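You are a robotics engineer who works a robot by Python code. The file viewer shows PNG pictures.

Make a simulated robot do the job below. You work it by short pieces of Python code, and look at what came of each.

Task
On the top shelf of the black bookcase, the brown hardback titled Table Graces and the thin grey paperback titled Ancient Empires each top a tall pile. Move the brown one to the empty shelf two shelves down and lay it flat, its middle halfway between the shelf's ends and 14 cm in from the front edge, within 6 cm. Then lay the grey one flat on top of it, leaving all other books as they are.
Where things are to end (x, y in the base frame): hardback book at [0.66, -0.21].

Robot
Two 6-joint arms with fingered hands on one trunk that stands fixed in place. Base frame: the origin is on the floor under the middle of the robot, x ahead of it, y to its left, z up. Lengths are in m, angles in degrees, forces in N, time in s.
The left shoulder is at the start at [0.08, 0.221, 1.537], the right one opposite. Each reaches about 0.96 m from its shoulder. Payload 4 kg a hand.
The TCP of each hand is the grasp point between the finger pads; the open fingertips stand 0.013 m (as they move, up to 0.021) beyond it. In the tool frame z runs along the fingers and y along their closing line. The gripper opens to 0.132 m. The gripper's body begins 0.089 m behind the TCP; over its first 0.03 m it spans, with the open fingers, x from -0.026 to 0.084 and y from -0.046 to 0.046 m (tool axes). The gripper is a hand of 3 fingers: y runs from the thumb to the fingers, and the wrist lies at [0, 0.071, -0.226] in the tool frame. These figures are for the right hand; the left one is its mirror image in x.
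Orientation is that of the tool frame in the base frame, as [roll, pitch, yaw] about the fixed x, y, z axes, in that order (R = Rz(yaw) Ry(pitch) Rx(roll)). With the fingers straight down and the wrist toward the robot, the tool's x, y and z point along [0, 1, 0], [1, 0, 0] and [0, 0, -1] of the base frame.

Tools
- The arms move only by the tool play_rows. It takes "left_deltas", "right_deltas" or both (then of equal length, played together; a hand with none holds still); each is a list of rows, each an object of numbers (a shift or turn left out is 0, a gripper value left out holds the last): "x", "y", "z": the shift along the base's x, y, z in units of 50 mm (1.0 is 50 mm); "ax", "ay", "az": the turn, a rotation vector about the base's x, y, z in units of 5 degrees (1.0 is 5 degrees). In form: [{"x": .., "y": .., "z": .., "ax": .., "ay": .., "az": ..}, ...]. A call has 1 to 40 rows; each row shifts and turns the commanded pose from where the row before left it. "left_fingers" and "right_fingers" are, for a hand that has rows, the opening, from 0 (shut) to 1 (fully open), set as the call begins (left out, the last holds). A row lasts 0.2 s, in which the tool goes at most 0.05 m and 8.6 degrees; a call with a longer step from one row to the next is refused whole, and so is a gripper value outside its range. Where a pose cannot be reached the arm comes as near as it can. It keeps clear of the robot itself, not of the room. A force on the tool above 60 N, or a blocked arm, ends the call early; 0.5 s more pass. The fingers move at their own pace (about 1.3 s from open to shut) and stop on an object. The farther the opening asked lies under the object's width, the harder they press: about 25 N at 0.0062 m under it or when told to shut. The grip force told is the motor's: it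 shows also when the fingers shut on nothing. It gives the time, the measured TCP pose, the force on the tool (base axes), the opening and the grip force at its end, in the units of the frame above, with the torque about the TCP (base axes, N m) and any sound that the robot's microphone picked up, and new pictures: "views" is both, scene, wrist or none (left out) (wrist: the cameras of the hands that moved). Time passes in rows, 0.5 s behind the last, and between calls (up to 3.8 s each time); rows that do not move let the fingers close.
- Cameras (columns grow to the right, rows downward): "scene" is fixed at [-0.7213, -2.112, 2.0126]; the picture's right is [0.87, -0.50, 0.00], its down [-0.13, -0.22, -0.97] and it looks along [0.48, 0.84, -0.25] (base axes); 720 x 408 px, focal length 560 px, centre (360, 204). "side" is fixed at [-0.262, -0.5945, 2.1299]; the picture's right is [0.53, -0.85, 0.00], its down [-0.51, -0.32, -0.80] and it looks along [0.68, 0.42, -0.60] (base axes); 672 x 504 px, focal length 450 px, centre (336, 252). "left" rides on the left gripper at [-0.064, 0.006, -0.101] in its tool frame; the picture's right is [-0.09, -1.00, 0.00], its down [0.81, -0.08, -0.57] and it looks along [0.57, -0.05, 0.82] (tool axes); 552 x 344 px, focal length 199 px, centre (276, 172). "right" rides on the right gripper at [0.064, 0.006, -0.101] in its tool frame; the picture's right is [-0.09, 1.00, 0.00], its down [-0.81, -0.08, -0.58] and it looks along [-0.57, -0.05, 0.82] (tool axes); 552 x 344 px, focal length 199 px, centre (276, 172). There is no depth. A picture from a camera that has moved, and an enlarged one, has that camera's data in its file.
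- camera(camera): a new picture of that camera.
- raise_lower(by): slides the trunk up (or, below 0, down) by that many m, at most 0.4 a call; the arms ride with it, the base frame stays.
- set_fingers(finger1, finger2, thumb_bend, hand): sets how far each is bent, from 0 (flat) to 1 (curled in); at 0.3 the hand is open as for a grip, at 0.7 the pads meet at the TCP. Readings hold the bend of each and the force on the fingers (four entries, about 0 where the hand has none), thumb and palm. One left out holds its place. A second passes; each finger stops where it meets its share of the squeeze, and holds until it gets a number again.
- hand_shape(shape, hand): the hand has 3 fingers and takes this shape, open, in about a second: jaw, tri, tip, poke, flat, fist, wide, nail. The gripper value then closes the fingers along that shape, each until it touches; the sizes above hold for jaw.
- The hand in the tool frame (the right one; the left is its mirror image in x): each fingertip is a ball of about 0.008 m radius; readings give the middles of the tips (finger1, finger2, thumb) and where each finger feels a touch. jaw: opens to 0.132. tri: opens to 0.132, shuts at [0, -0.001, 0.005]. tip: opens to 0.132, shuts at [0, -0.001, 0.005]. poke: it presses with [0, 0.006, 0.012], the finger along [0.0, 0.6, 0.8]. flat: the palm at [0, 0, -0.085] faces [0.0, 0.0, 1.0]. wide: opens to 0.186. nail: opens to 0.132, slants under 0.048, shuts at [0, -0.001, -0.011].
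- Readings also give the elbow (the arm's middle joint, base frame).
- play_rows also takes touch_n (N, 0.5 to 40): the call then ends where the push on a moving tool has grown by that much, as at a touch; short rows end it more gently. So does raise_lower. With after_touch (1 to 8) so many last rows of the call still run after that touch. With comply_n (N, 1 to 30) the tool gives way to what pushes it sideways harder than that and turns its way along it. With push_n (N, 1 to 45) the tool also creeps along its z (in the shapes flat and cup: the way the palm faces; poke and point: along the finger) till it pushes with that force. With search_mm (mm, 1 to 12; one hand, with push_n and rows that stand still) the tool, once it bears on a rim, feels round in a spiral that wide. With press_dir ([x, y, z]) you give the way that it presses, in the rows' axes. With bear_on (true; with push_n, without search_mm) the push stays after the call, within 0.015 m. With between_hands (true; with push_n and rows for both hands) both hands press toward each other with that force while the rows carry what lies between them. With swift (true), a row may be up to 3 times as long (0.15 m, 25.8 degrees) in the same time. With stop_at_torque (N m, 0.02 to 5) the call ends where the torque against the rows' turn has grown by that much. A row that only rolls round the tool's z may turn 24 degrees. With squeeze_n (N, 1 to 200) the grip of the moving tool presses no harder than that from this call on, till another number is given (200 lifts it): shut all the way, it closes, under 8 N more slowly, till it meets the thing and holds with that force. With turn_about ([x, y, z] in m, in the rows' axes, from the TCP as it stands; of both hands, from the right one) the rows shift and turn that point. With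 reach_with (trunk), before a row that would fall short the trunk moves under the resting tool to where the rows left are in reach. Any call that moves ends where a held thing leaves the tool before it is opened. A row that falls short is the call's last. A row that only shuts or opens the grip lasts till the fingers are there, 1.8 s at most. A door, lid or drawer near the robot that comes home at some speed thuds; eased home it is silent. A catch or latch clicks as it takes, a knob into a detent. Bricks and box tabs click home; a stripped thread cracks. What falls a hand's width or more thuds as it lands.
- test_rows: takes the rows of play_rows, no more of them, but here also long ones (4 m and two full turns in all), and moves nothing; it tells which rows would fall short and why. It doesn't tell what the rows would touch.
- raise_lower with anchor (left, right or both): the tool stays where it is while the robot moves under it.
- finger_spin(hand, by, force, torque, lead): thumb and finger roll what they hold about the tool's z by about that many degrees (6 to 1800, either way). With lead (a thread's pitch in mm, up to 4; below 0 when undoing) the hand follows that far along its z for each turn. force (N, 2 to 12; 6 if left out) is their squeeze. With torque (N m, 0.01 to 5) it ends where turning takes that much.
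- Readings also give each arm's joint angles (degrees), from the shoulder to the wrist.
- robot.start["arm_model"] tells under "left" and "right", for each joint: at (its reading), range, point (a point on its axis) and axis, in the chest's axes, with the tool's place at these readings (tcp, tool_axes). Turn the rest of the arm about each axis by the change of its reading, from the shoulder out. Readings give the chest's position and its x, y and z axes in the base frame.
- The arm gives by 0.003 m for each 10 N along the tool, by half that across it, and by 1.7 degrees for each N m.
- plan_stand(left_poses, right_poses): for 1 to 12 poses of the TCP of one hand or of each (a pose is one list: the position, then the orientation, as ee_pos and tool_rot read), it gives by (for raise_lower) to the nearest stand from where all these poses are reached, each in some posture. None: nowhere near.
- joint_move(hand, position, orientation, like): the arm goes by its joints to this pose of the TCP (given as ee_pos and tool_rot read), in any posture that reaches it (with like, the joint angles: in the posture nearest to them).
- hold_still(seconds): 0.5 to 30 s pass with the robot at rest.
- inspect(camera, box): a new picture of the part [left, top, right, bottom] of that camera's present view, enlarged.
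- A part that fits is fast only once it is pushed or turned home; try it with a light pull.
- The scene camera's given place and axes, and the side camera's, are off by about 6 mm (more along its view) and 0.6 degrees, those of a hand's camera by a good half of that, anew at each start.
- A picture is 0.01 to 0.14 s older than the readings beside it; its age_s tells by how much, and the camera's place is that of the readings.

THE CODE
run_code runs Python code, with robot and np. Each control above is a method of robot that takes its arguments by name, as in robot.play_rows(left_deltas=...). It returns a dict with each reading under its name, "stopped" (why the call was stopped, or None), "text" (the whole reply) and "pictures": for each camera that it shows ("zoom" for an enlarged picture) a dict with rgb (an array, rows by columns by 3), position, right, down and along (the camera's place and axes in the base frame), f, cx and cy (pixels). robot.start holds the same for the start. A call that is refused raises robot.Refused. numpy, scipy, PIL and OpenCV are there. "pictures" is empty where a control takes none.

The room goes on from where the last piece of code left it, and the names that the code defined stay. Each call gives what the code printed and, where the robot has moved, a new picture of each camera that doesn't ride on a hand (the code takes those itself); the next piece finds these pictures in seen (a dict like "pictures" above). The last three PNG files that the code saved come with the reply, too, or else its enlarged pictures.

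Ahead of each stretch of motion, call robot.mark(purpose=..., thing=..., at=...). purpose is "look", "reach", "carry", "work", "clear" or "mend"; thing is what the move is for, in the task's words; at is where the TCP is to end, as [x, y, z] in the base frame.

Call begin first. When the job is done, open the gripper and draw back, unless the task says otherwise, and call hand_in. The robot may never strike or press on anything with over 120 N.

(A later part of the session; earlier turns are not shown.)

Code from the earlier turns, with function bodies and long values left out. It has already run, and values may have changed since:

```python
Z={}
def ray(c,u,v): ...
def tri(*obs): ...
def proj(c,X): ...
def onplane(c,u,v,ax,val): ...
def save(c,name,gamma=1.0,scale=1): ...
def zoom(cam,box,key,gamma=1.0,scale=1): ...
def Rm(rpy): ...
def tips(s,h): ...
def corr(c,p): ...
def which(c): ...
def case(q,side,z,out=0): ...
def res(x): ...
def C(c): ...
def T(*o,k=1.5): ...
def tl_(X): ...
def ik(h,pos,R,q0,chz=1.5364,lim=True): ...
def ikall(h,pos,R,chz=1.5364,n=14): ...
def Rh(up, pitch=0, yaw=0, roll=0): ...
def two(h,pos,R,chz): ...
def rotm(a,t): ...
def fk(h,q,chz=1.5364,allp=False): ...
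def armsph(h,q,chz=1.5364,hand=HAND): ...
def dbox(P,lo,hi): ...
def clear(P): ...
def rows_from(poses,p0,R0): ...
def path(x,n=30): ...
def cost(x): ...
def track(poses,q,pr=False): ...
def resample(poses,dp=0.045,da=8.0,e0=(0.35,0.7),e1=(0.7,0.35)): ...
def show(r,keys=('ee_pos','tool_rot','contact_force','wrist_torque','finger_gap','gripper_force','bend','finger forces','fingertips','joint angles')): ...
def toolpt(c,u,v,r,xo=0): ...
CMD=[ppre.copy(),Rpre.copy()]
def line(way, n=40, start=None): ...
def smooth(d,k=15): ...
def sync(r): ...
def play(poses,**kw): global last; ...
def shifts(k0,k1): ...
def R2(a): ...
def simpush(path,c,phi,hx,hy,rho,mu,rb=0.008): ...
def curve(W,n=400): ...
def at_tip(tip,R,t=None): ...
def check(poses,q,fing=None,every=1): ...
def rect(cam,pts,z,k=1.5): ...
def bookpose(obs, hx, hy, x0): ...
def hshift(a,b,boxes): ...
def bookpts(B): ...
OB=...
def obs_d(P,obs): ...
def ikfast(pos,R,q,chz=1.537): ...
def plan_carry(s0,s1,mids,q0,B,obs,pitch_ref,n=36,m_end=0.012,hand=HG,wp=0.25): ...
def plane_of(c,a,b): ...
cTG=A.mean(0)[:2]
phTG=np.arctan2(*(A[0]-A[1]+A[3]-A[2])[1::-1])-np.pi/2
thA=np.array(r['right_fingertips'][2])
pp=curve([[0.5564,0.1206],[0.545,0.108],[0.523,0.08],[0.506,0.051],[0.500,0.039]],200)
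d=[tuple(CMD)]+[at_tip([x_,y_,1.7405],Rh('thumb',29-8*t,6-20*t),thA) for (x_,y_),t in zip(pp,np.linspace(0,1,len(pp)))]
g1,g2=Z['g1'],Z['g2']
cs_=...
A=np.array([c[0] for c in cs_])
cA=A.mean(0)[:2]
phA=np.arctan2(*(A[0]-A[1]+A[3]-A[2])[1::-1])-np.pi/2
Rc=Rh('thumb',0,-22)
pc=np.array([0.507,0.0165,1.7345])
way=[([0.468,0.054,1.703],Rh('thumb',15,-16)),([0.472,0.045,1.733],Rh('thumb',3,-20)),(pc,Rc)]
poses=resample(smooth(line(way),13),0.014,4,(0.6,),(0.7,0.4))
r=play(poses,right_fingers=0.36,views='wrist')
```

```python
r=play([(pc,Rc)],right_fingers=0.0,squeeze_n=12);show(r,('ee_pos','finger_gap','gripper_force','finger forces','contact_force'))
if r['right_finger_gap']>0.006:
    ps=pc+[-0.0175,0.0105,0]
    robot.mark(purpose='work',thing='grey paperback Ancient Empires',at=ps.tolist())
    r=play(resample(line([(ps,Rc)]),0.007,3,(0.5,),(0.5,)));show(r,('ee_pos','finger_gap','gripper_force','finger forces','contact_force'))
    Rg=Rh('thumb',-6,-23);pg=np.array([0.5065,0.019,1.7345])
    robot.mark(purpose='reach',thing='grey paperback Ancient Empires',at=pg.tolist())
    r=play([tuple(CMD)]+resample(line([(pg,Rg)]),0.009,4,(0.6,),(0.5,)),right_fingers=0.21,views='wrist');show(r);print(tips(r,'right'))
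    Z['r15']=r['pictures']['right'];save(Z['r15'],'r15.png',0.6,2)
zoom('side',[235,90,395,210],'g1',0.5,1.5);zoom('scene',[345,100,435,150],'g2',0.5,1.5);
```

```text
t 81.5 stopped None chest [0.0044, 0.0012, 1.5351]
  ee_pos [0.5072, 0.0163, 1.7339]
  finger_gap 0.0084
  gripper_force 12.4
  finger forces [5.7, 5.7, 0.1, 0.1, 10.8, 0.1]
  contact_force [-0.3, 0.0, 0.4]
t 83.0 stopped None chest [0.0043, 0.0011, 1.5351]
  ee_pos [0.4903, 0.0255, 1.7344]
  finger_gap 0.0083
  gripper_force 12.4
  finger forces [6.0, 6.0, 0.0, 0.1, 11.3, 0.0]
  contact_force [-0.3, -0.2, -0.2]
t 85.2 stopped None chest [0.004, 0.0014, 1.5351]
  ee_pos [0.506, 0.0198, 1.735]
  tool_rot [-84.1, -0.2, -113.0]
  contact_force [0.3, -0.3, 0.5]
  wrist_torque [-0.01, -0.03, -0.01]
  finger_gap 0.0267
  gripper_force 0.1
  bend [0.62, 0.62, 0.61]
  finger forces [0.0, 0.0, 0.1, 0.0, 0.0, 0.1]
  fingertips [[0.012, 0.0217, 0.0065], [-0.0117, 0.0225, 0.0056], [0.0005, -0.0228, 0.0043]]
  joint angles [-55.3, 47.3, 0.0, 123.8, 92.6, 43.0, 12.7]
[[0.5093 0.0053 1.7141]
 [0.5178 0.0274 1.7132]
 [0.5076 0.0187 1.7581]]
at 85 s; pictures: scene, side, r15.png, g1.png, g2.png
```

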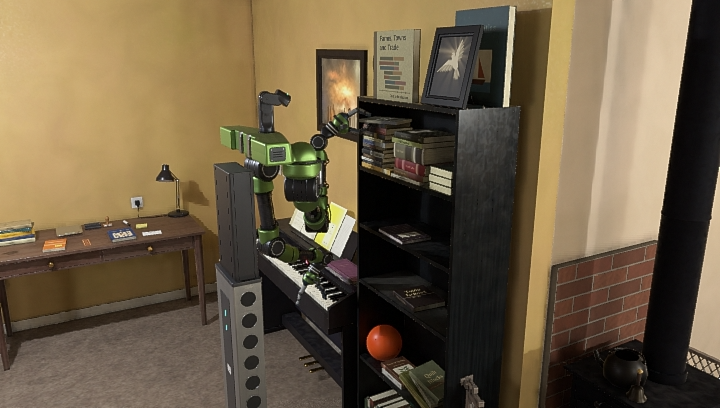

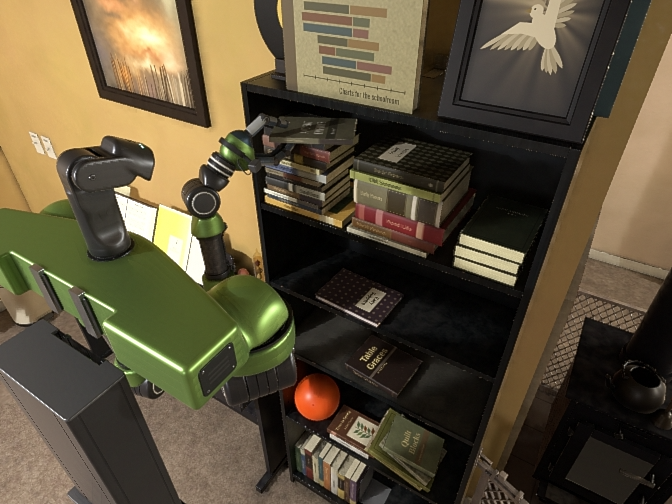

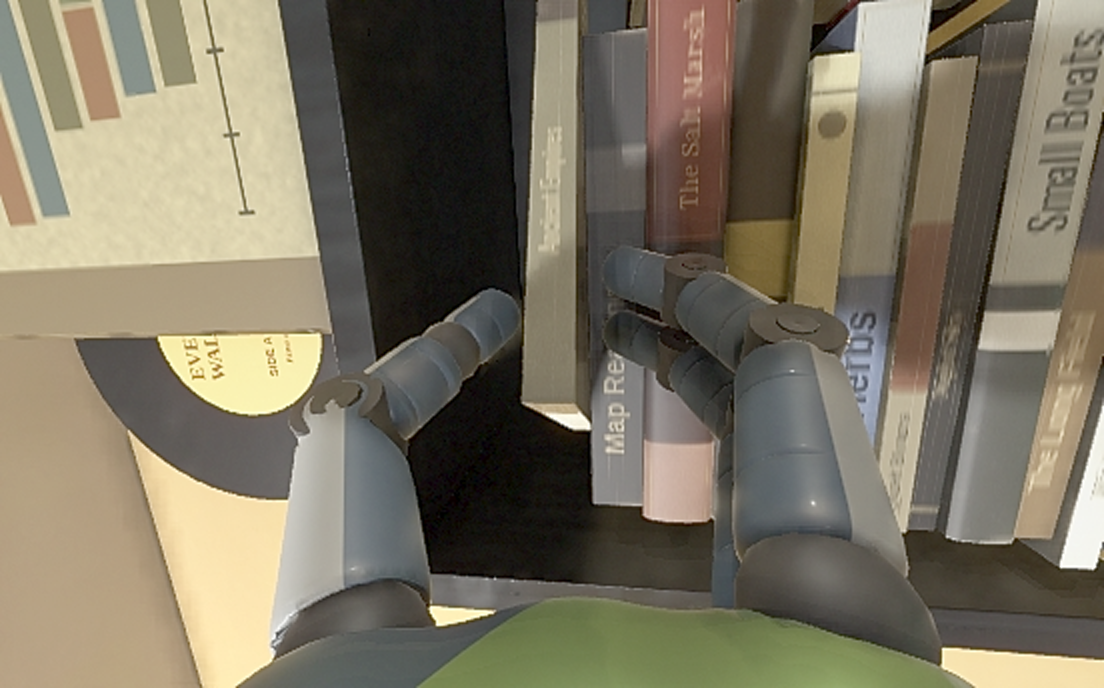

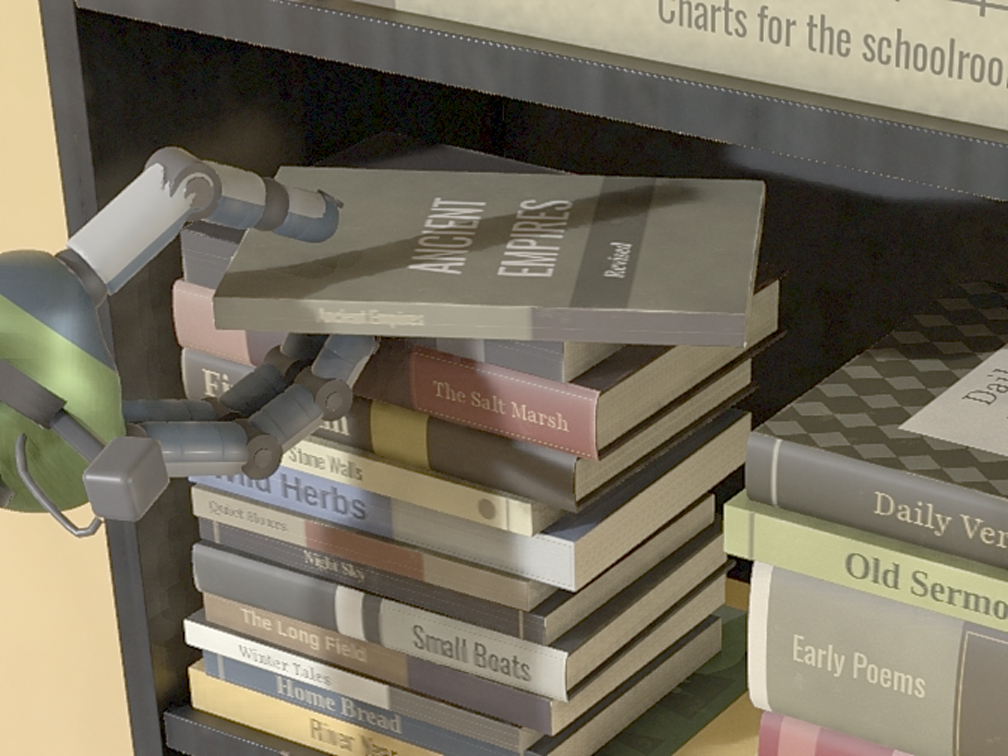

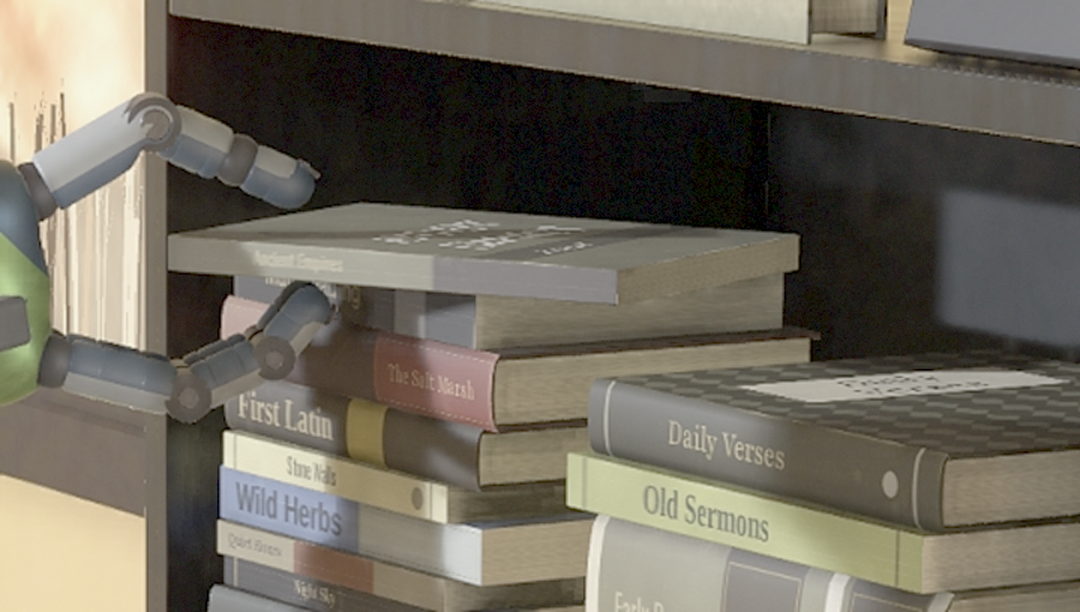

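```python
r=play([(pg,Rg)],right_fingers=0.0,squeeze_n=200);show(r,('ee_pos','finger_gap','gripper_force','finger forces','contact_force'))
if r['right_gripper_force']<20:
    r=robot.hold_still(seconds=0.5);show(r,('gripper_force','finger forces'))
robot.mark(purpose='carry',thing='grey paperback Ancient Empires',at=[0.505,-0.2,0.982])
way=[([0.504,0.02,1.741],Rh('thumb',-11,-23)),([0.494,0.023,1.749],Rh('thumb',-12,-25))]
r=play(resample(smooth(line(way),9),0.006,2.5,(0.6,),(0.6,)),views='wrist');show(r)
Z['r16']=r['pictures']['right'];save(Z['r16'],'r16.png',0.6,2)
zoom('side',[235,90,395,210],'g1',0.5,1.5);zoom('scene',[345,100,435,150],'g2',0.5,1.5);
```

```text
t 86.9 stopped None chest [0.0044, 0.0012, 1.5351]
  ee_pos [0.5076, 0.0172, 1.7347]
  finger_gap 0.01
  gripper_force 24.9
  finger forces [12.1, 12.2, 0.0, 0.0, 22.9, 0.0]
  contact_force [-0.1, -0.2, -0.3]
t 88.3 stopped None chest [0.0043, 0.0013, 1.5351]
  ee_pos [0.4935, 0.0217, 1.7497]
  tool_rot [-78.4, -0.3, -115.2]
  contact_force [-0.1, 0.3, -2.0]
  wrist_torque [0.11, 0.14, -0.01]
  finger_gap 0.01
  gripper_force 25.0
  bend [0.67, 0.68, 0.67]
  finger forces [12.9, 12.3, 0.0, 0.0, 23.3, 0.0]
  fingertips [[0.012, 0.0132, 0.005], [-0.0116, 0.0119, 0.0053], [-0.0002, -0.0113, 0.0034]]
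  joint angles [-55.8, 46.5, 0.0, 123.3, 86.3, 37.8, 16.4]
at 88 s; pictures: scene, side, r16.png, g1.png, g2.png
```

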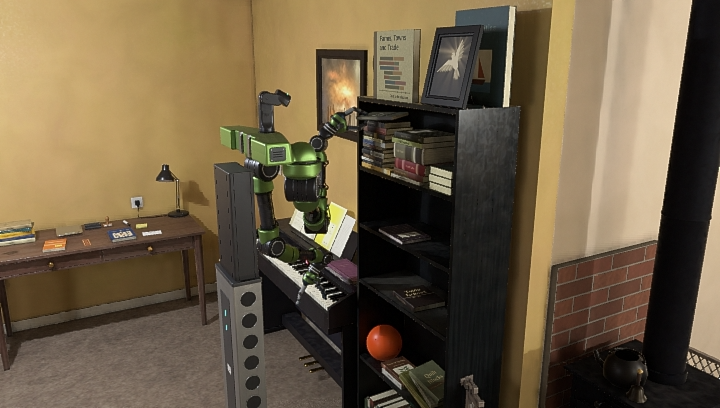

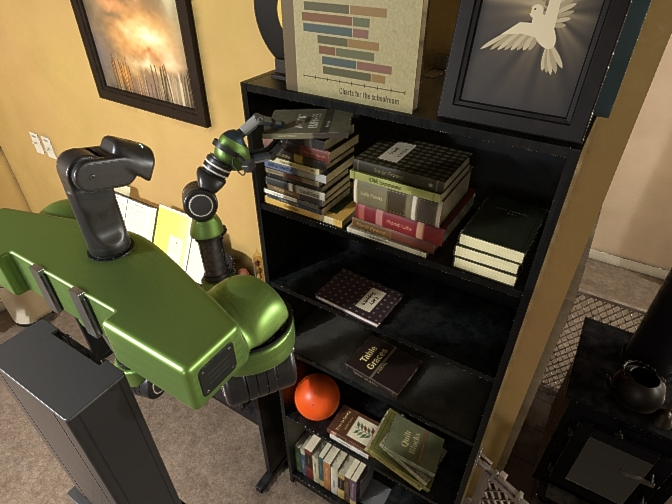

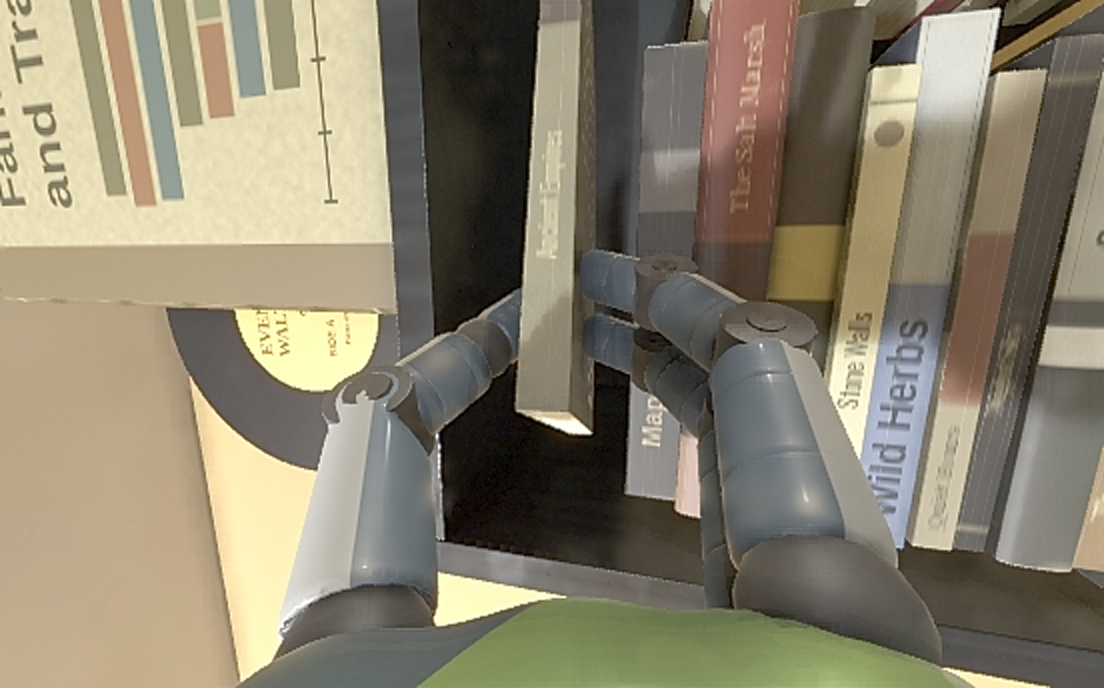

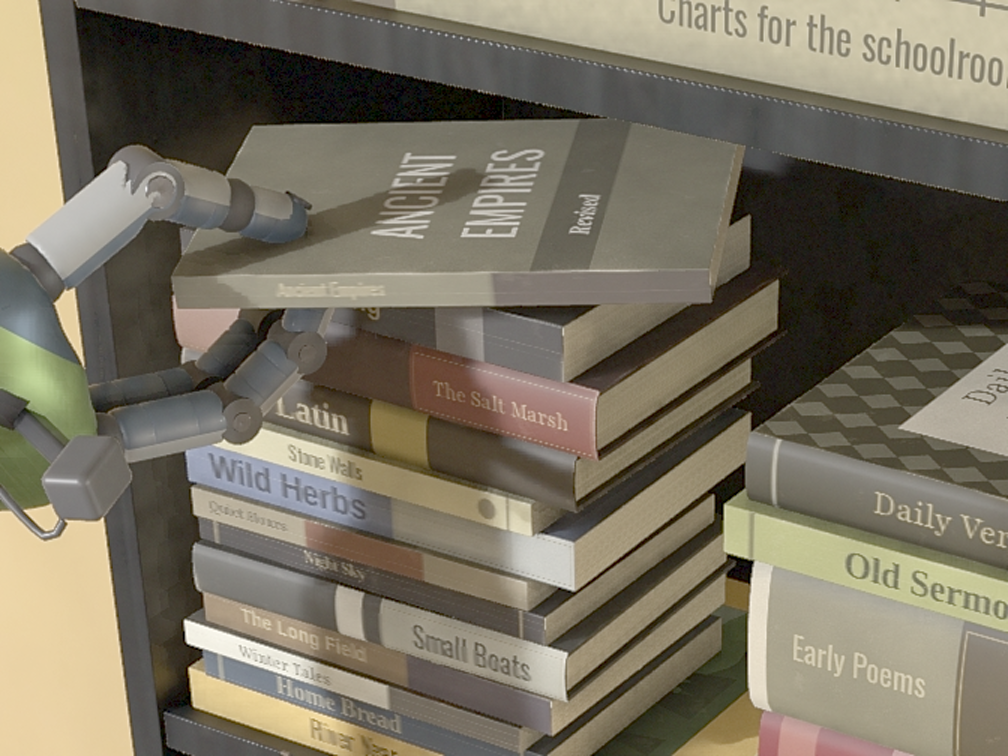

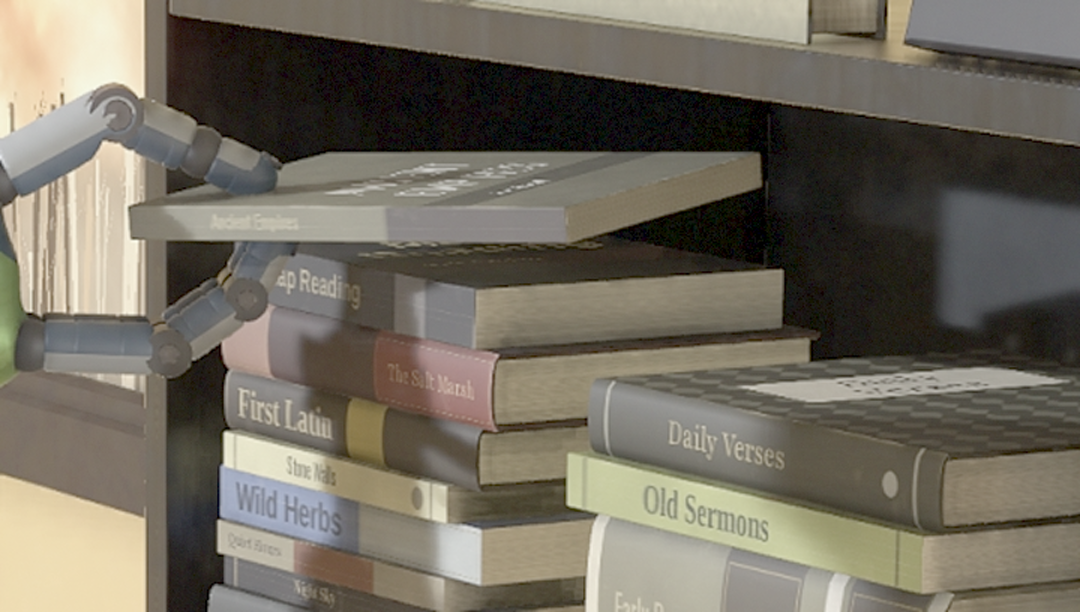

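```python
g1,g2=Z['g1'],Z['g2']
cs_=[T((g1,172,277),(g2,130,206)),T((g1,712,269),(g2,567,208)),T((g1,253,126),(g2,325,152))]
for c in cs_:print(c)
c3=np.array([c[0] for c in cs_])-[0.003,0,0];c4=np.array([c3[0],c3[1],c3[1]+c3[2]-c3[0],c3[2]])
nrm=np.cross(c4[1]-c4[0],c4[3]-c4[0]);nrm/=np.linalg.norm(nrm);print(nrm)
pT,RT=np.array(r['right_ee_pos']),Rm(r['right_tool_rot'])
BA=(np.vstack([c4,c4-nrm*0.0125])-pT)@RT;print(BA,BA.mean(0))
OB2=OB+[([0.53,-0.085,1.5],[0.70,0.125,1.729]),([0.54,-0.325,0.95],[0.72,-0.115,0.977])]
s0=np.r_[CMD[0],-12,-25];s1=np.array([0.497,-0.203,1.02,-6,-13])
mids=[[0.41,0.0,1.745,-9,-35],[0.36,-0.04,1.66,-8,-45],[0.355,-0.08,1.5,-8,-45],[0.34,-0.14,1.32,-8,-38],[0.35,-0.18,1.17,-8,-28],[0.42,-0.2,1.07,-8,-18]]
dense=plan_carry(s0,s1,mids,np.array(r['right_joint angles']),BA,OB2,-8,n=32,m_end=0.015)
```

```text
(array([0.4561, 0.0408, 1.7519]), [0.0004, 0.0004])
(array([ 0.5351, -0.1295,  1.7632]), [0.0001, 0.0001])
(array([0.568 , 0.0919, 1.7619]), [0.0002, 0.0002])
[-0.0982  0.0204  0.995 ]
[[-0.0001 -0.0111 -0.0433]
 [ 0.1204  0.0074  0.0999]
 [ 0.0266  0.0131  0.1798]
 [-0.0939 -0.0054  0.0366]
 [-0.0004  0.0013 -0.0446]
 [ 0.1201  0.0198  0.0986]
 [ 0.0263  0.0255  0.1785]
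 [-0.0943  0.007   0.0353]] [0.0131 0.0072 0.0676]
[  0.494   0.023   1.749 -12.    -25.   ] [-56.  46.   0. 122.  85.  38.  19.] arm 0.159 hand 0.012 book 0.017 other 0.129 e 0.0000
[  0.447   0.01    1.75  -11.73  -28.719] [-61.  46.   0. 126.  81.  39.  13.] arm 0.200 hand 0.058 book 0.022 other 0.094 e 0.0000
[  0.407  -0.004   1.745 -11.359 -32.041] [-65.  44.   0. 130.  76.  40.   9.] arm 0.235 hand 0.098 book 0.023 other 0.067 e 0.0000
[  0.38   -0.018   1.726 -10.789 -34.567] [-68.  41.   0. 133.  71.  41.   9.] arm 0.258 hand 0.125 book 0.033 other 0.057 e 0.0000
[  0.369  -0.031   1.69   -9.994 -36.081] [-69.  35.   0. 136.  65.  43.  13.] arm 0.269 hand 0.136 book 0.031 other 0.051 e 0.0000
[  0.367  -0.044   1.643  -9.153 -36.844] [-69.  26.   0. 138.  60.  47.  20.] arm 0.268 hand 0.138 book 0.034 other 0.052 e 0.0000
[  0.368  -0.056   1.592  -8.472 -37.192] [-68.  17.   0. 139.  55.  52.  29.] arm 0.267 hand 0.138 book 0.034 other 0.065 e 0.0000
[  0.366  -0.065   1.542  -8.063 -37.342] [-68.   9.   0. 139.  50.  58.  38.] arm 0.269 hand 0.131 book 0.035 other 0.085 e 0.0000
[  0.363  -0.074   1.492  -7.87  -37.303] [-68.   1.   0. 137.  46.  64.  46.] arm 0.273 hand 0.134 book 0.031 other 0.090 e 0.0000
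[  0.359  -0.084   1.442  -7.819 -37.062] [-68.  -6.   0. 135.  43.  71.  53.] arm 0.277 hand 0.138 book 0.034 other 0.092 e 0.0000
[  0.356  -0.095   1.39   -7.833 -36.604] [-68. -13.   0. 131.  42.  78.  61.] arm 0.281 hand 0.141 book 0.036 other 0.107 e 0.0000
[  0.353  -0.107   1.339  -7.831 -35.913] [-67. -18.   0. 126.  41.  85.  68.] arm 0.285 hand 0.143 book 0.037 other 0.112 e 0.0000
[  0.351  -0.12    1.288  -7.741 -34.968] [-67. -21.   0. 120.  41.  91.  75.] arm 0.291 hand 0.146 book 0.037 other 0.114 e 0.0000
[  0.352  -0.133   1.239  -7.603 -33.674] [-66. -23.   0. 113.  42.  96.  83.] arm 0.301 hand 0.145 book 0.034 other 0.120 e 0.0000
[  0.358  -0.145   1.194  -7.548 -31.877] [-63. -24.   0. 106.  43.  99.  92.] arm 0.310 hand 0.145 book 0.027 other 0.122 e 0.0000
[  0.373  -0.156   1.157  -7.691 -29.444] [-58. -24.   0. 100.  43.  99. 102.] arm 0.295 hand 0.142 book 0.050 other 0.127 e 0.0000
[  0.396  -0.166   1.125  -7.907 -26.473] [-51. -23.   0.  93.  41.  96. 113.] arm 0.269 hand 0.134 book 0.081 other 0.127 e 0.0000
[  0.422  -0.175   1.097  -7.94  -23.195] [-42. -21.   0.  86.  38.  93. 124.] arm 0.244 hand 0.131 book 0.109 other 0.124 e 0.0000
[  0.448  -0.184   1.071  -7.573 -19.821] [-34. -18.   0.  80.  33.  90. 135.] arm 0.220 hand 0.097 book 0.089 other 0.107 e 0.0000
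[  0.472  -0.193   1.045  -6.871 -16.418] [-26. -15.   0.  72.  27.  88. 146.] arm 0.200 hand 0.064 book 0.062 other 0.093 e 0.0000
[  0.497  -0.203   1.02   -6.    -13.   ] [-18. -11.   0.  64.  21.  87. 155.] arm 0.180 hand 0.030 book 0.035 other 0.090 e 0.0000
at 88 s; pictures: none, as the robot has not moved
```

```python
poses=resample(dense,0.036,5,(0.12,0.3,0.45,0.6,0.65,0.7,0.75,0.85),(0.85,0.7,0.5,0.3,0.12));print(len(poses))
t=robot.test_rows(right_deltas=rows_from(poses,*CMD))['text'];print(t)
if t.startswith('every row'):
    robot.mark(purpose='carry',thing='grey paperback Ancient Empires',at=[0.505,-0.203,0.982])
    r=play(poses,views='wrist');show(r);print(tips(r,'right'))
    Z['r17']=r['pictures']['right'];save(Z['r17'],'r17.png',0.6,2)
    zoom('scene',[340,260,460,335],'h16',0.5,1.5);zoom('side',[295,310,455,430],'h17',0.5,1.5);
```

```text
32
every row is in reach
right fingertips at the last pose, as now bent (base frame): [[0.5, -0.218, 1.009], [0.506, -0.194, 1.009], [0.499, -0.205, 1.032]]
t 95.7 stopped None chest [0.0026, 0.0003, 1.5369]
  ee_pos [0.4969, -0.2045, 1.0215]
  tool_rot [-84.2, 0.1, -103.0]
  contact_force [0.1, 0.4, -1.7]
  wrist_torque [0.06, 0.12, -0.02]
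  finger_gap 0.01
  gripper_force 24.5
  bend [0.68, 0.68, 0.67]
  finger forces [12.9, 12.2, 0.0, 0.0, 23.3, 0.0]
  fingertips [[0.0116, 0.0117, 0.0055], [-0.0116, 0.0119, 0.0053], [0.0001, -0.0123, 0.0032]]
  joint angles [-17.8, -11.8, 0.0, 65.5, 21.0, 86.8, 155.6]
[[ 0.5008 -0.2173  1.0104]
 [ 0.5058 -0.1946  1.0102]
 [ 0.4988 -0.2051  1.0341]]
at 96 s; pictures: scene, side, r17.png, h16.png, h17.png
```

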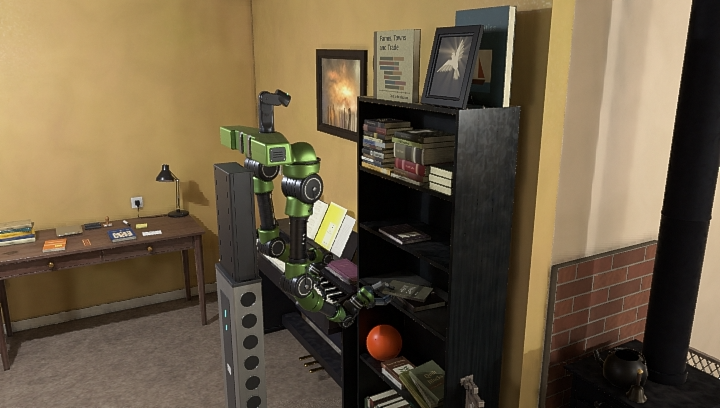

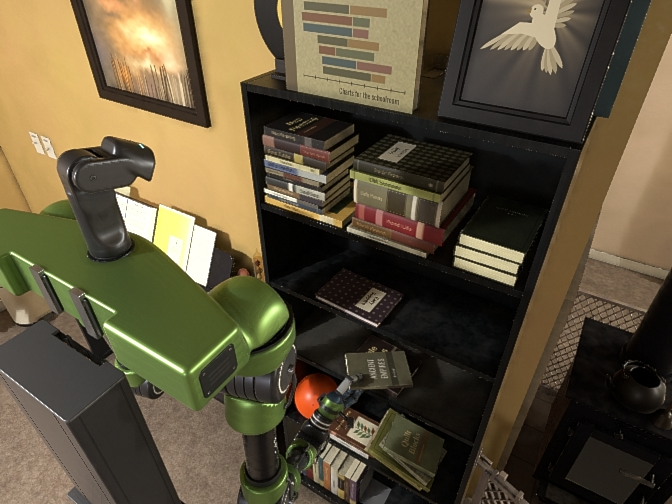

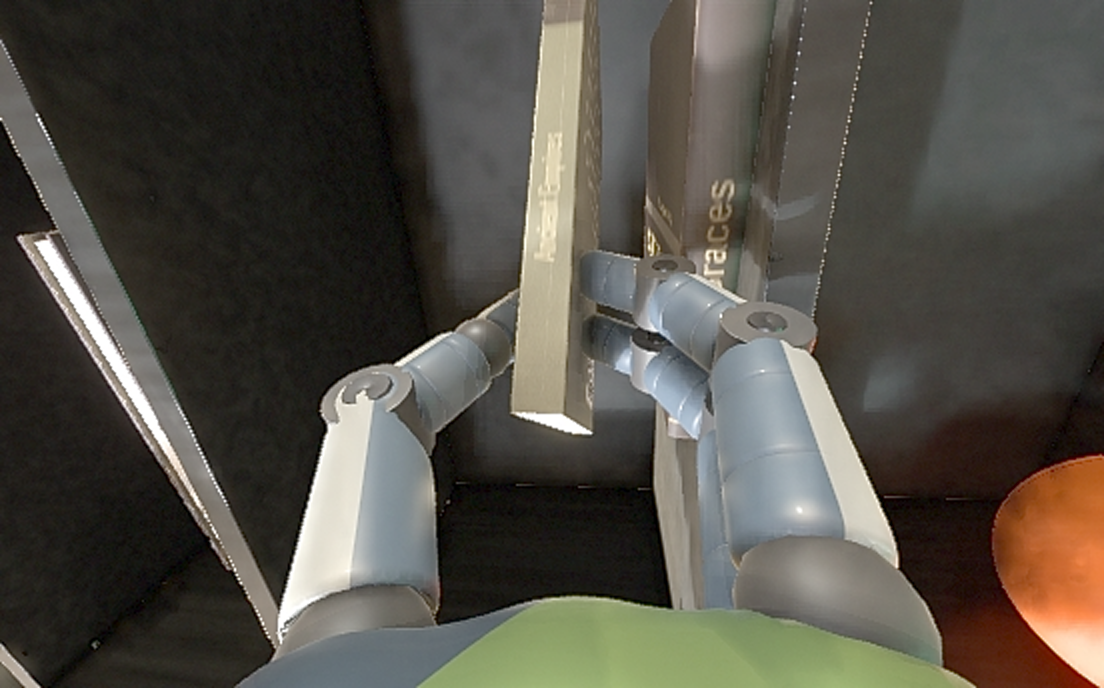

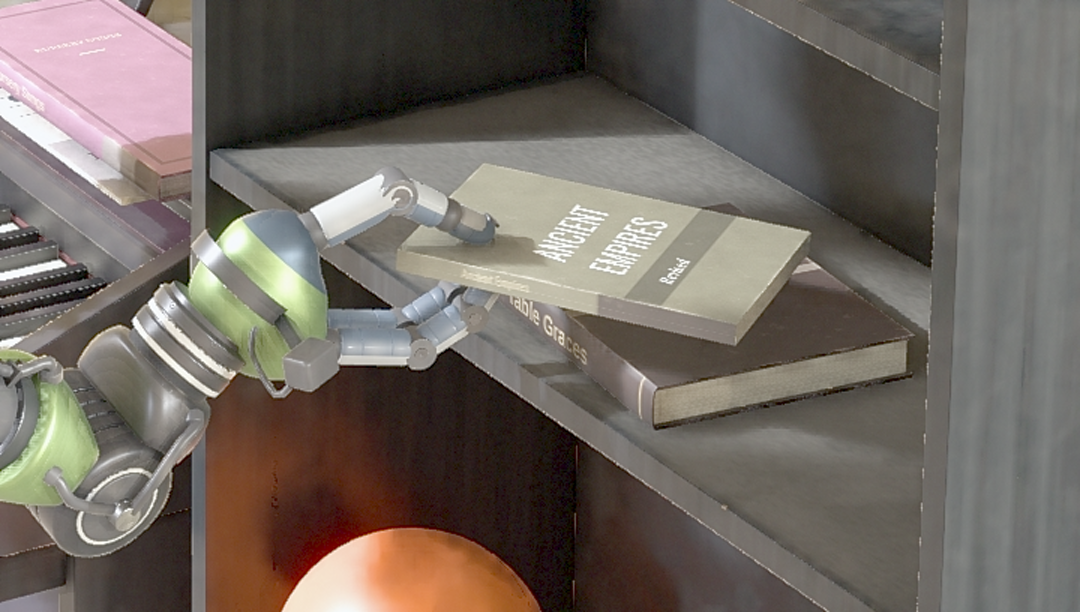

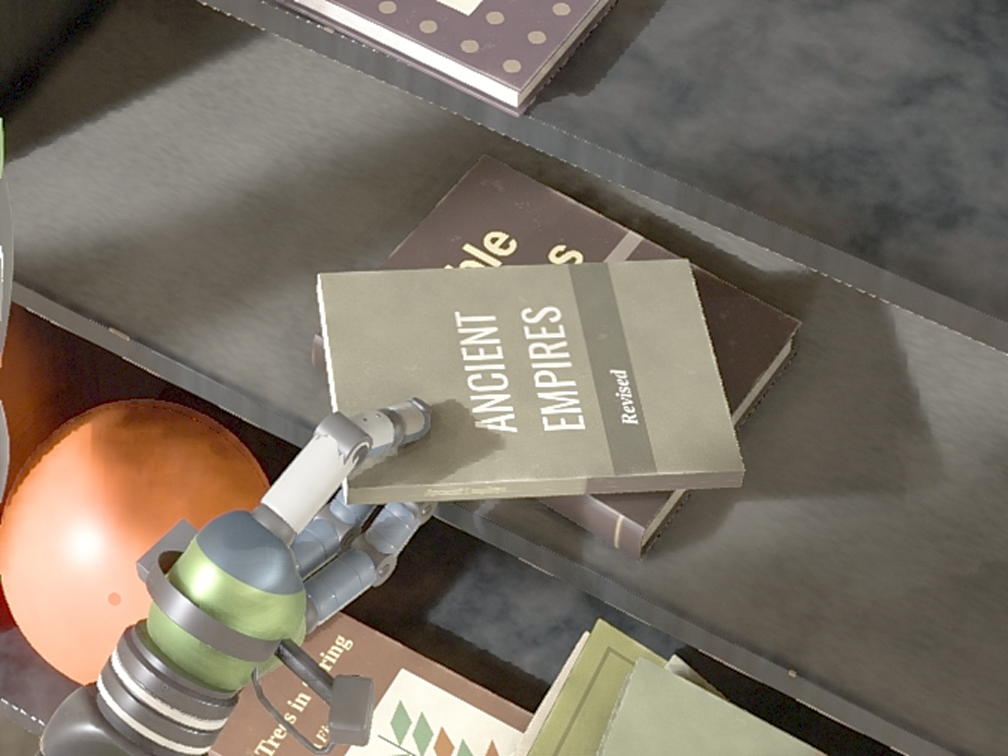

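```python
h16,h17=Z['h16'],Z['h17']
cs_=[T((h17,345,488),(h16,398,250)),T((h17,745,472),(h16,738,326)),T((h17,689,260),(h16,811,233)),T((h17,318,274),(h16,483,164))]
for c in cs_:print(c)
A=np.array([c[0] for c in cs_]);cA=A.mean(0)[:2];phA=np.arctan2(*(A[0]-A[1]+A[3]-A[2])[1::-1])-np.pi/2;print(cA,np.degrees(phA))
print('thumb',T((h17,414,419),(h16,478,229)),tips(r,'right')[2])
print('dip',T((h17,428,510),(h16,477,316)),'pip',T((h17,386,570),(h16,422,354)))
print('dip tool',toolpt(C(h16),477/1.5,316/1.5,r,0.021),toolpt(Z['r17'],664/2,265/2,r,0.021))
pl1=plane_of(C(h17),(14/1.5,284/1.5),(940/1.5,750/1.5));pl2=plane_of(C(h16),(211/1.5,150/1.5),(880/1.5,610/1.5))
print([np.linalg.solve(np.array([pl1[0],pl2[0],[0,1,0]]),[pl1[1],pl2[1],y]).round(4) for y in (-0.2,)],onplane(C(h16),500/1.5,349/1.5,2,0.9525),onplane(C(h17),440/1.5,499/1.5,2,0.9525))
```

```text
(array([ 0.4573, -0.1939,  1.0271]), [0.0004, 0.0004])
(array([ 0.5684, -0.3468,  1.0199]), [0.0003, 0.0003])
(array([ 0.6712, -0.2702,  1.0207]), [0.0001, 0.0001])
(array([ 0.5592, -0.1181,  1.0279]), [0.0003, 0.0003])
[ 0.564  -0.2322] 36.18455235404245
thumb (array([ 0.5018, -0.2045,  1.0344]), [0.0009, 0.0009]) [ 0.4988 -0.2051  1.0341]
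dip (array([ 0.4897, -0.2215,  0.9929]), [0.0006, 0.0006]) pip (array([ 0.4604, -0.2151,  0.9755]), [0.0002, 0.0002])
dip tool [ 0.021   0.0264 -0.0064] [ 0.021   0.0293 -0.0069]
[array([ 0.5221, -0.2   ,  0.9564])] [ 0.5265 -0.1885  0.9525] [ 0.5244 -0.2102  0.9525]
at 96 s; pictures: none, as the robot has not moved
```

```python
sync(r)
Rl=Rh('thumb',-2,-15);pl=np.array([0.5075,-0.206,0.9822])
poses=resample(smooth(line([([0.5065,-0.206,1.0],Rh('thumb',-5,-15)),(pl,Rl)]),13),0.009,3,(0.6,),(0.7,0.5,0.3))
r=play(poses,views='wrist');show(r);print(tips(r,'right'))
Z['r18']=r['pictures']['right'];save(Z['r18'],'r18.png',0.6,2)
zoom('scene',[340,260,460,335],'h16',0.5,1.5);zoom('side',[295,310,455,430],'h17',0.5,1.5);
```

```text
t 97.7 stopped None chest [0.0021, 0.0002, 1.537]
  ee_pos [0.5068, -0.2058, 0.9834]
  tool_rot [-87.8, -0.2, -105.1]
  contact_force [0.7, -0.1, 0.0]
  wrist_torque [-0.01, -0.02, 0.01]
  finger_gap 0.0097
  gripper_force 25.4
  bend [0.68, 0.68, 0.67]
  finger forces [11.8, 11.2, 0.0, 0.0, 24.1, 0.1]
  fingertips [[0.0116, 0.0117, 0.0055], [-0.0116, 0.0119, 0.0053], [0.0001, -0.0123, 0.0032]]
  joint angles [-19.0, -6.8, 0.0, 55.1, 24.5, 89.2, 155.1]
[[ 0.5095 -0.2186  0.972 ]
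 [ 0.5154 -0.1961  0.9717]
 [ 0.5094 -0.2066  0.9958]]
at 98 s; pictures: scene, side, r18.png, h16.png, h17.png
```

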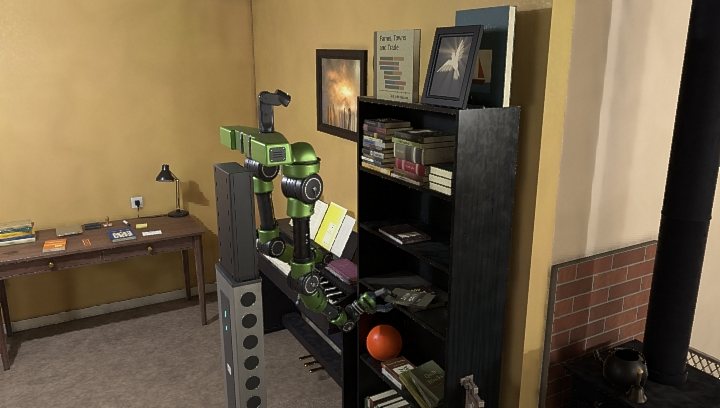

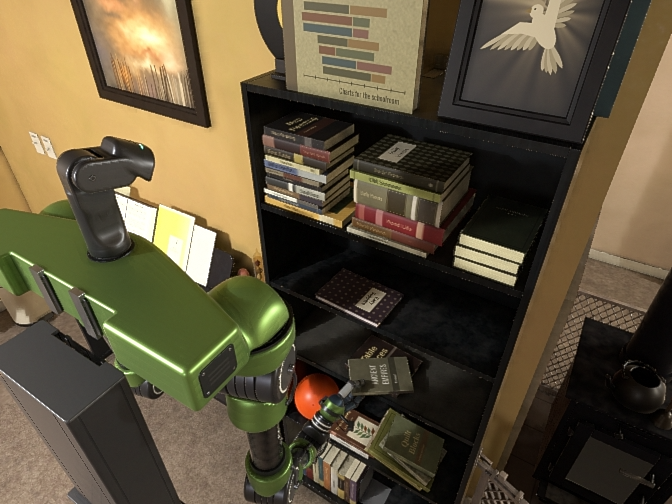

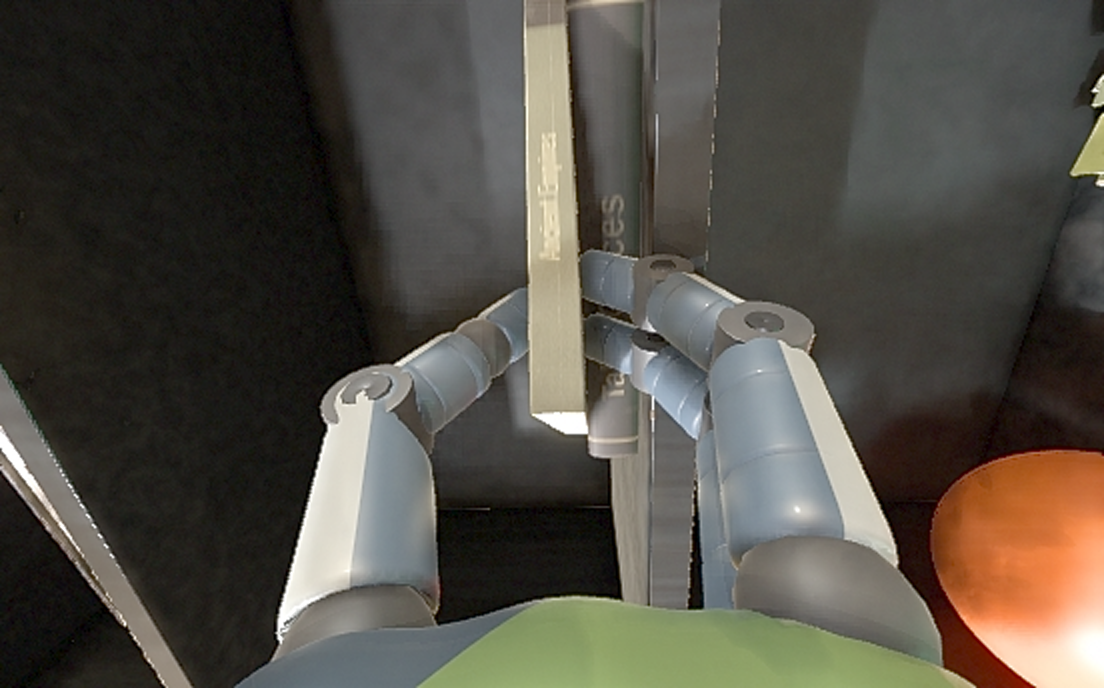

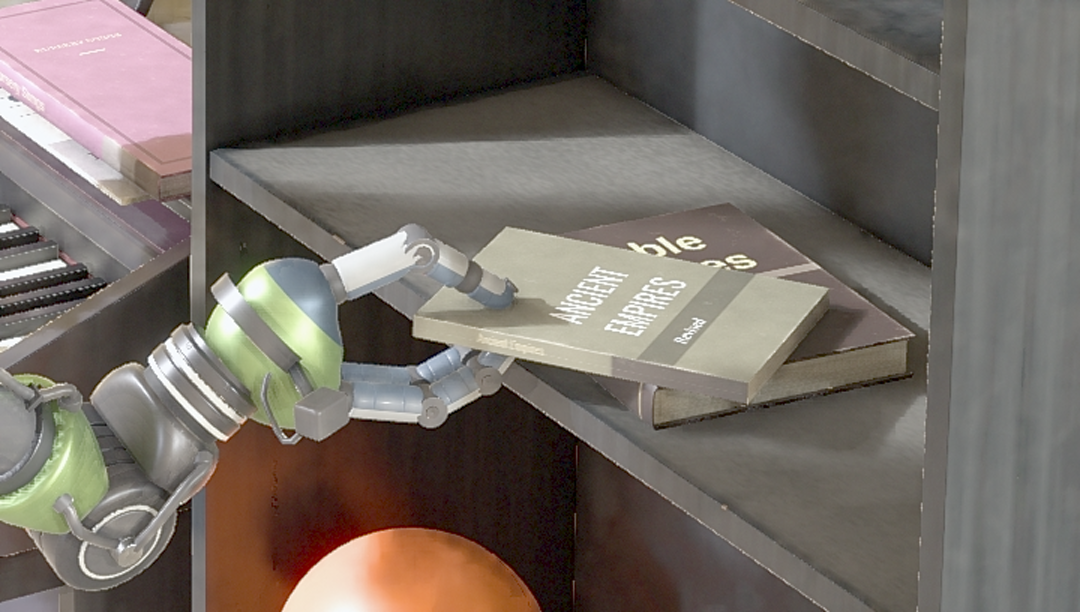

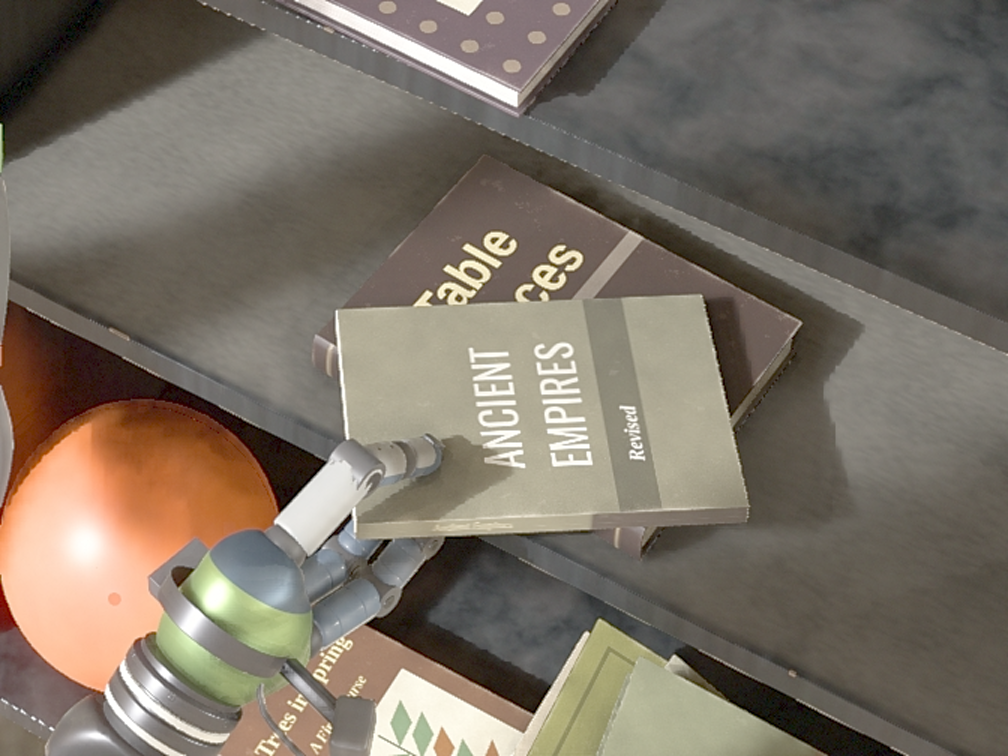

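```python
h16,h17=Z['h16'],Z['h17']
cs_=[T((h17,356,524),(h16,413,316)),T((h17,749,506),(h16,750,383)),T((h17,702,295),(h16,829,289)),T((h17,338,310),(h16,507,227))]
for c in cs_:print(c)
A=np.array([c[0] for c in cs_]);cA=A.mean(0)[:2];phA=np.arctan2(*(A[0]-A[1]+A[3]-A[2])[1::-1])-np.pi/2;print(cA,np.degrees(phA))
print('support margins',R2(phTG).T@(cA-cTG))
for s_,ye in [(0.077,-0.145),(0.077,-0.135),(0.077,-0.125)]:
    a=cA+R2(phA)@[-0.083,s_];e=np.array([0.5595+(ye+0.1167)*0.094-0.0095,ye])
    for bow in [0.004,0.01]:
      pp=curve([a,(a+e)/2+bow*np.array([-0.7,0.7]),e])
      for rho in [0.085,0.10]:
        c,ph,l=simpush(pp,cA,phA,0.065,0.0925,rho,0.43,0.0085)[-1];print(s_,ye,bow,rho,a.round(3),e.round(3),c.round(3),round(np.degrees(ph),1),l.round(3))
```

```text
(array([ 0.4675, -0.1942,  0.9874]), [0.0002, 0.0002])
(array([ 0.5754, -0.3492,  0.9875]), [0.0002, 0.0002])
(array([ 0.68  , -0.2764,  0.9887]), [0.0002, 0.0002])
(array([ 0.5732, -0.1222,  0.9889]), [0.0003, 0.0003])
[ 0.574  -0.2355] 34.77505317028937
support margins [-0.0558 -0.02  ]
0.077 -0.145 0.004 0.085 [ 0.462 -0.22 ] [ 0.547 -0.145] [ 0.624 -0.217] 2.1 [-0.074  0.074]
0.077 -0.145 0.004 0.1 [ 0.462 -0.22 ] [ 0.547 -0.145] [ 0.629 -0.211] 6.9 [-0.074  0.075]
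0.077 -0.145 0.01 0.085 [ 0.462 -0.22 ] [ 0.547 -0.145] [ 0.623 -0.219] 1.6 [-0.074  0.076]
0.077 -0.145 0.01 0.1 [ 0.462 -0.22 ] [ 0.547 -0.145] [ 0.629 -0.213] 6.6 [-0.074  0.076]
0.077 -0.135 0.004 0.085 [ 0.462 -0.22 ] [ 0.548 -0.135] [ 0.621 -0.212] -0.7 [-0.074  0.076]
0.077 -0.135 0.004 0.1 [ 0.462 -0.22 ] [ 0.548 -0.135] [ 0.627 -0.205] 4.2 [-0.074  0.075]
0.077 -0.135 0.01 0.085 [ 0.462 -0.22 ] [ 0.548 -0.135] [ 0.62  -0.213] -1.5 [-0.074  0.076]
0.077 -0.135 0.01 0.1 [ 0.462 -0.22 ] [ 0.548 -0.135] [ 0.627 -0.207] 3.8 [-0.074  0.077]
0.077 -0.125 0.004 0.085 [ 0.462 -0.22 ] [ 0.549 -0.125] [ 0.619 -0.209] -2.8 [-0.074  0.08 ]
0.077 -0.125 0.004 0.1 [ 0.462 -0.22 ] [ 0.549 -0.125] [ 0.625 -0.201] 2.0 [-0.074  0.078]
0.077 -0.125 0.01 0.085 [ 0.462 -0.22 ] [ 0.549 -0.125] [ 0.617 -0.207] -4.3 [-0.074  0.077]
0.077 -0.125 0.01 0.1 [ 0.462 -0.22 ] [ 0.549 -0.125] [ 0.624 -0.2  ] 1.1 [-0.074  0.077]
at 98 s; pictures: none, as the robot has not moved
```

```python
sync(r)
fL=np.array([-0.012,0.0215,0.0055]);FJ=np.array([fL,[0.012,0.0215,0.0055],[-0.012,0.035,-0.009],[0,-0.022,0.004]])
a=np.array([0.457,-0.221])
way=[at_tip([0.492,-0.204,0.9615],Rh('thumb',2,-15),fL),at_tip([0.449,-0.224,0.962],Rh('thumb',15,-15),fL),at_tip([0.448,-0.226,0.9795],Rh('thumb',23,-15),fL),at_tip([a[0],a[1],0.9795],Rh('thumb',25,-15),fL)]
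poses=[tuple(CMD)]+resample(smooth(line(way),15),0.014,4,(0.5,),(0.6,))
qn=check(poses,r['right_joint angles'],FJ[[0,1,3]])
robot.mark(purpose='clear',thing='grey paperback Ancient Empires',at=poses[-1][0].tolist())
r=play(poses,right_fingers=0.2,views='wrist');show(r);print(tips(r,'right'))
Z['r19']=r['pictures']['right'];save(Z['r19'],'r19.png',0.6,2)
zoom('scene',[340,260,460,335],'h18',0.5,1.5);zoom('side',[295,310,455,430],'h19',0.5,1.5);
hshift(Z['h17'],Z['h19'],dict(book=(330,205,480,330)))
```

```text
[ 0.507 -0.206  0.983] [-19.  -7.   0.  55.  25.  89. 155.] arm-case 0.171 body 0.100 left 0.318 [[0.516, -0.196, 0.962], [0.51, -0.219, 0.962], [0.51, -0.207, 1.006]]
[ 0.501 -0.208  0.983] [-19.  -9.   0.  58.  25.  87. 154.] arm-case 0.179 body 0.095 left 0.323 [[0.509, -0.198, 0.962], [0.503, -0.221, 0.962], [0.504, -0.209, 1.005]]
[ 0.488 -0.213  0.983] [-20. -12.   0.  63.  27.  84. 153.] arm-case 0.194 body 0.090 left 0.334 [[0.496, -0.203, 0.962], [0.49, -0.226, 0.962], [0.493, -0.214, 1.005]]
[ 0.476 -0.219  0.983] [-20. -16.   0.  70.  28.  79. 152.] arm-case 0.209 body 0.087 left 0.344 [[0.483, -0.208, 0.962], [0.477, -0.231, 0.962], [0.482, -0.22, 1.005]]
[ 0.465 -0.225  0.984] [-20. -20.   0.  76.  31.  73. 150.] arm-case 0.223 body 0.088 left 0.340 [[0.471, -0.214, 0.962], [0.464, -0.237, 0.962], [0.472, -0.227, 1.005]]
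[ 0.454 -0.231  0.984] [-19. -23.   0.  81.  33.  68. 149.] arm-case 0.236 body 0.092 left 0.337 [[0.458, -0.22, 0.962], [0.452, -0.243, 0.962], [0.462, -0.233, 1.005]]
[ 0.447 -0.236  0.987] [-19. -26.   0.  87.  35.  63. 147.] arm-case 0.244 body 0.096 left 0.331 [[0.449, -0.224, 0.964], [0.443, -0.247, 0.964], [0.456, -0.239, 1.007]]
[ 0.447 -0.237  0.995] [-18. -28.   0.  92.  38.  56. 144.] arm-case 0.243 body 0.098 left 0.324 [[0.448, -0.225, 0.973], [0.442, -0.248, 0.973], [0.458, -0.24, 1.014]]
[ 0.451 -0.237  1.001] [-18. -29.   0.  97.  42.  50. 139.] arm-case 0.239 body 0.097 left 0.318 [[0.45, -0.225, 0.979], [0.444, -0.248, 0.979], [0.463, -0.24, 1.02]]
[ 0.458 -0.234  1.001] [-18. -29.   0.  98.  45.  48. 137.] arm-case 0.231 body 0.097 left 0.315 [[0.457, -0.221, 0.979], [0.451, -0.244, 0.979], [0.47, -0.237, 1.02]]
t 101.9 stopped None chest [0.0019, -0.0004, 1.5369]
  ee_pos [0.4586, -0.235, 0.9996]
  tool_rot [-115.0, 0.2, -104.7]
  contact_force [0.9, 0.3, 0.8]
  wrist_torque [0.0, 0.0, -0.01]
  finger_gap 0.0265
  gripper_force 0.2
  bend [0.62, 0.62, 0.62]
  finger forces [0.0, 0.0, 0.0, 0.1, 0.0, 0.0]
  fingertips [[0.0121, 0.0211, 0.0055], [-0.0129, 0.021, 0.0044], [-0.0001, -0.0219, 0.0039]]
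  joint angles [-16.8, -28.9, 0.0, 97.8, 43.2, 47.5, 138.8]
[[ 0.4517 -0.2456  0.9781]
 [ 0.4572 -0.2212  0.9788]
 [ 0.471  -0.2382  1.0178]]
book [0.41 0.39]
at 102 s; pictures: scene, side, r19.png, h18.png, h19.png
```

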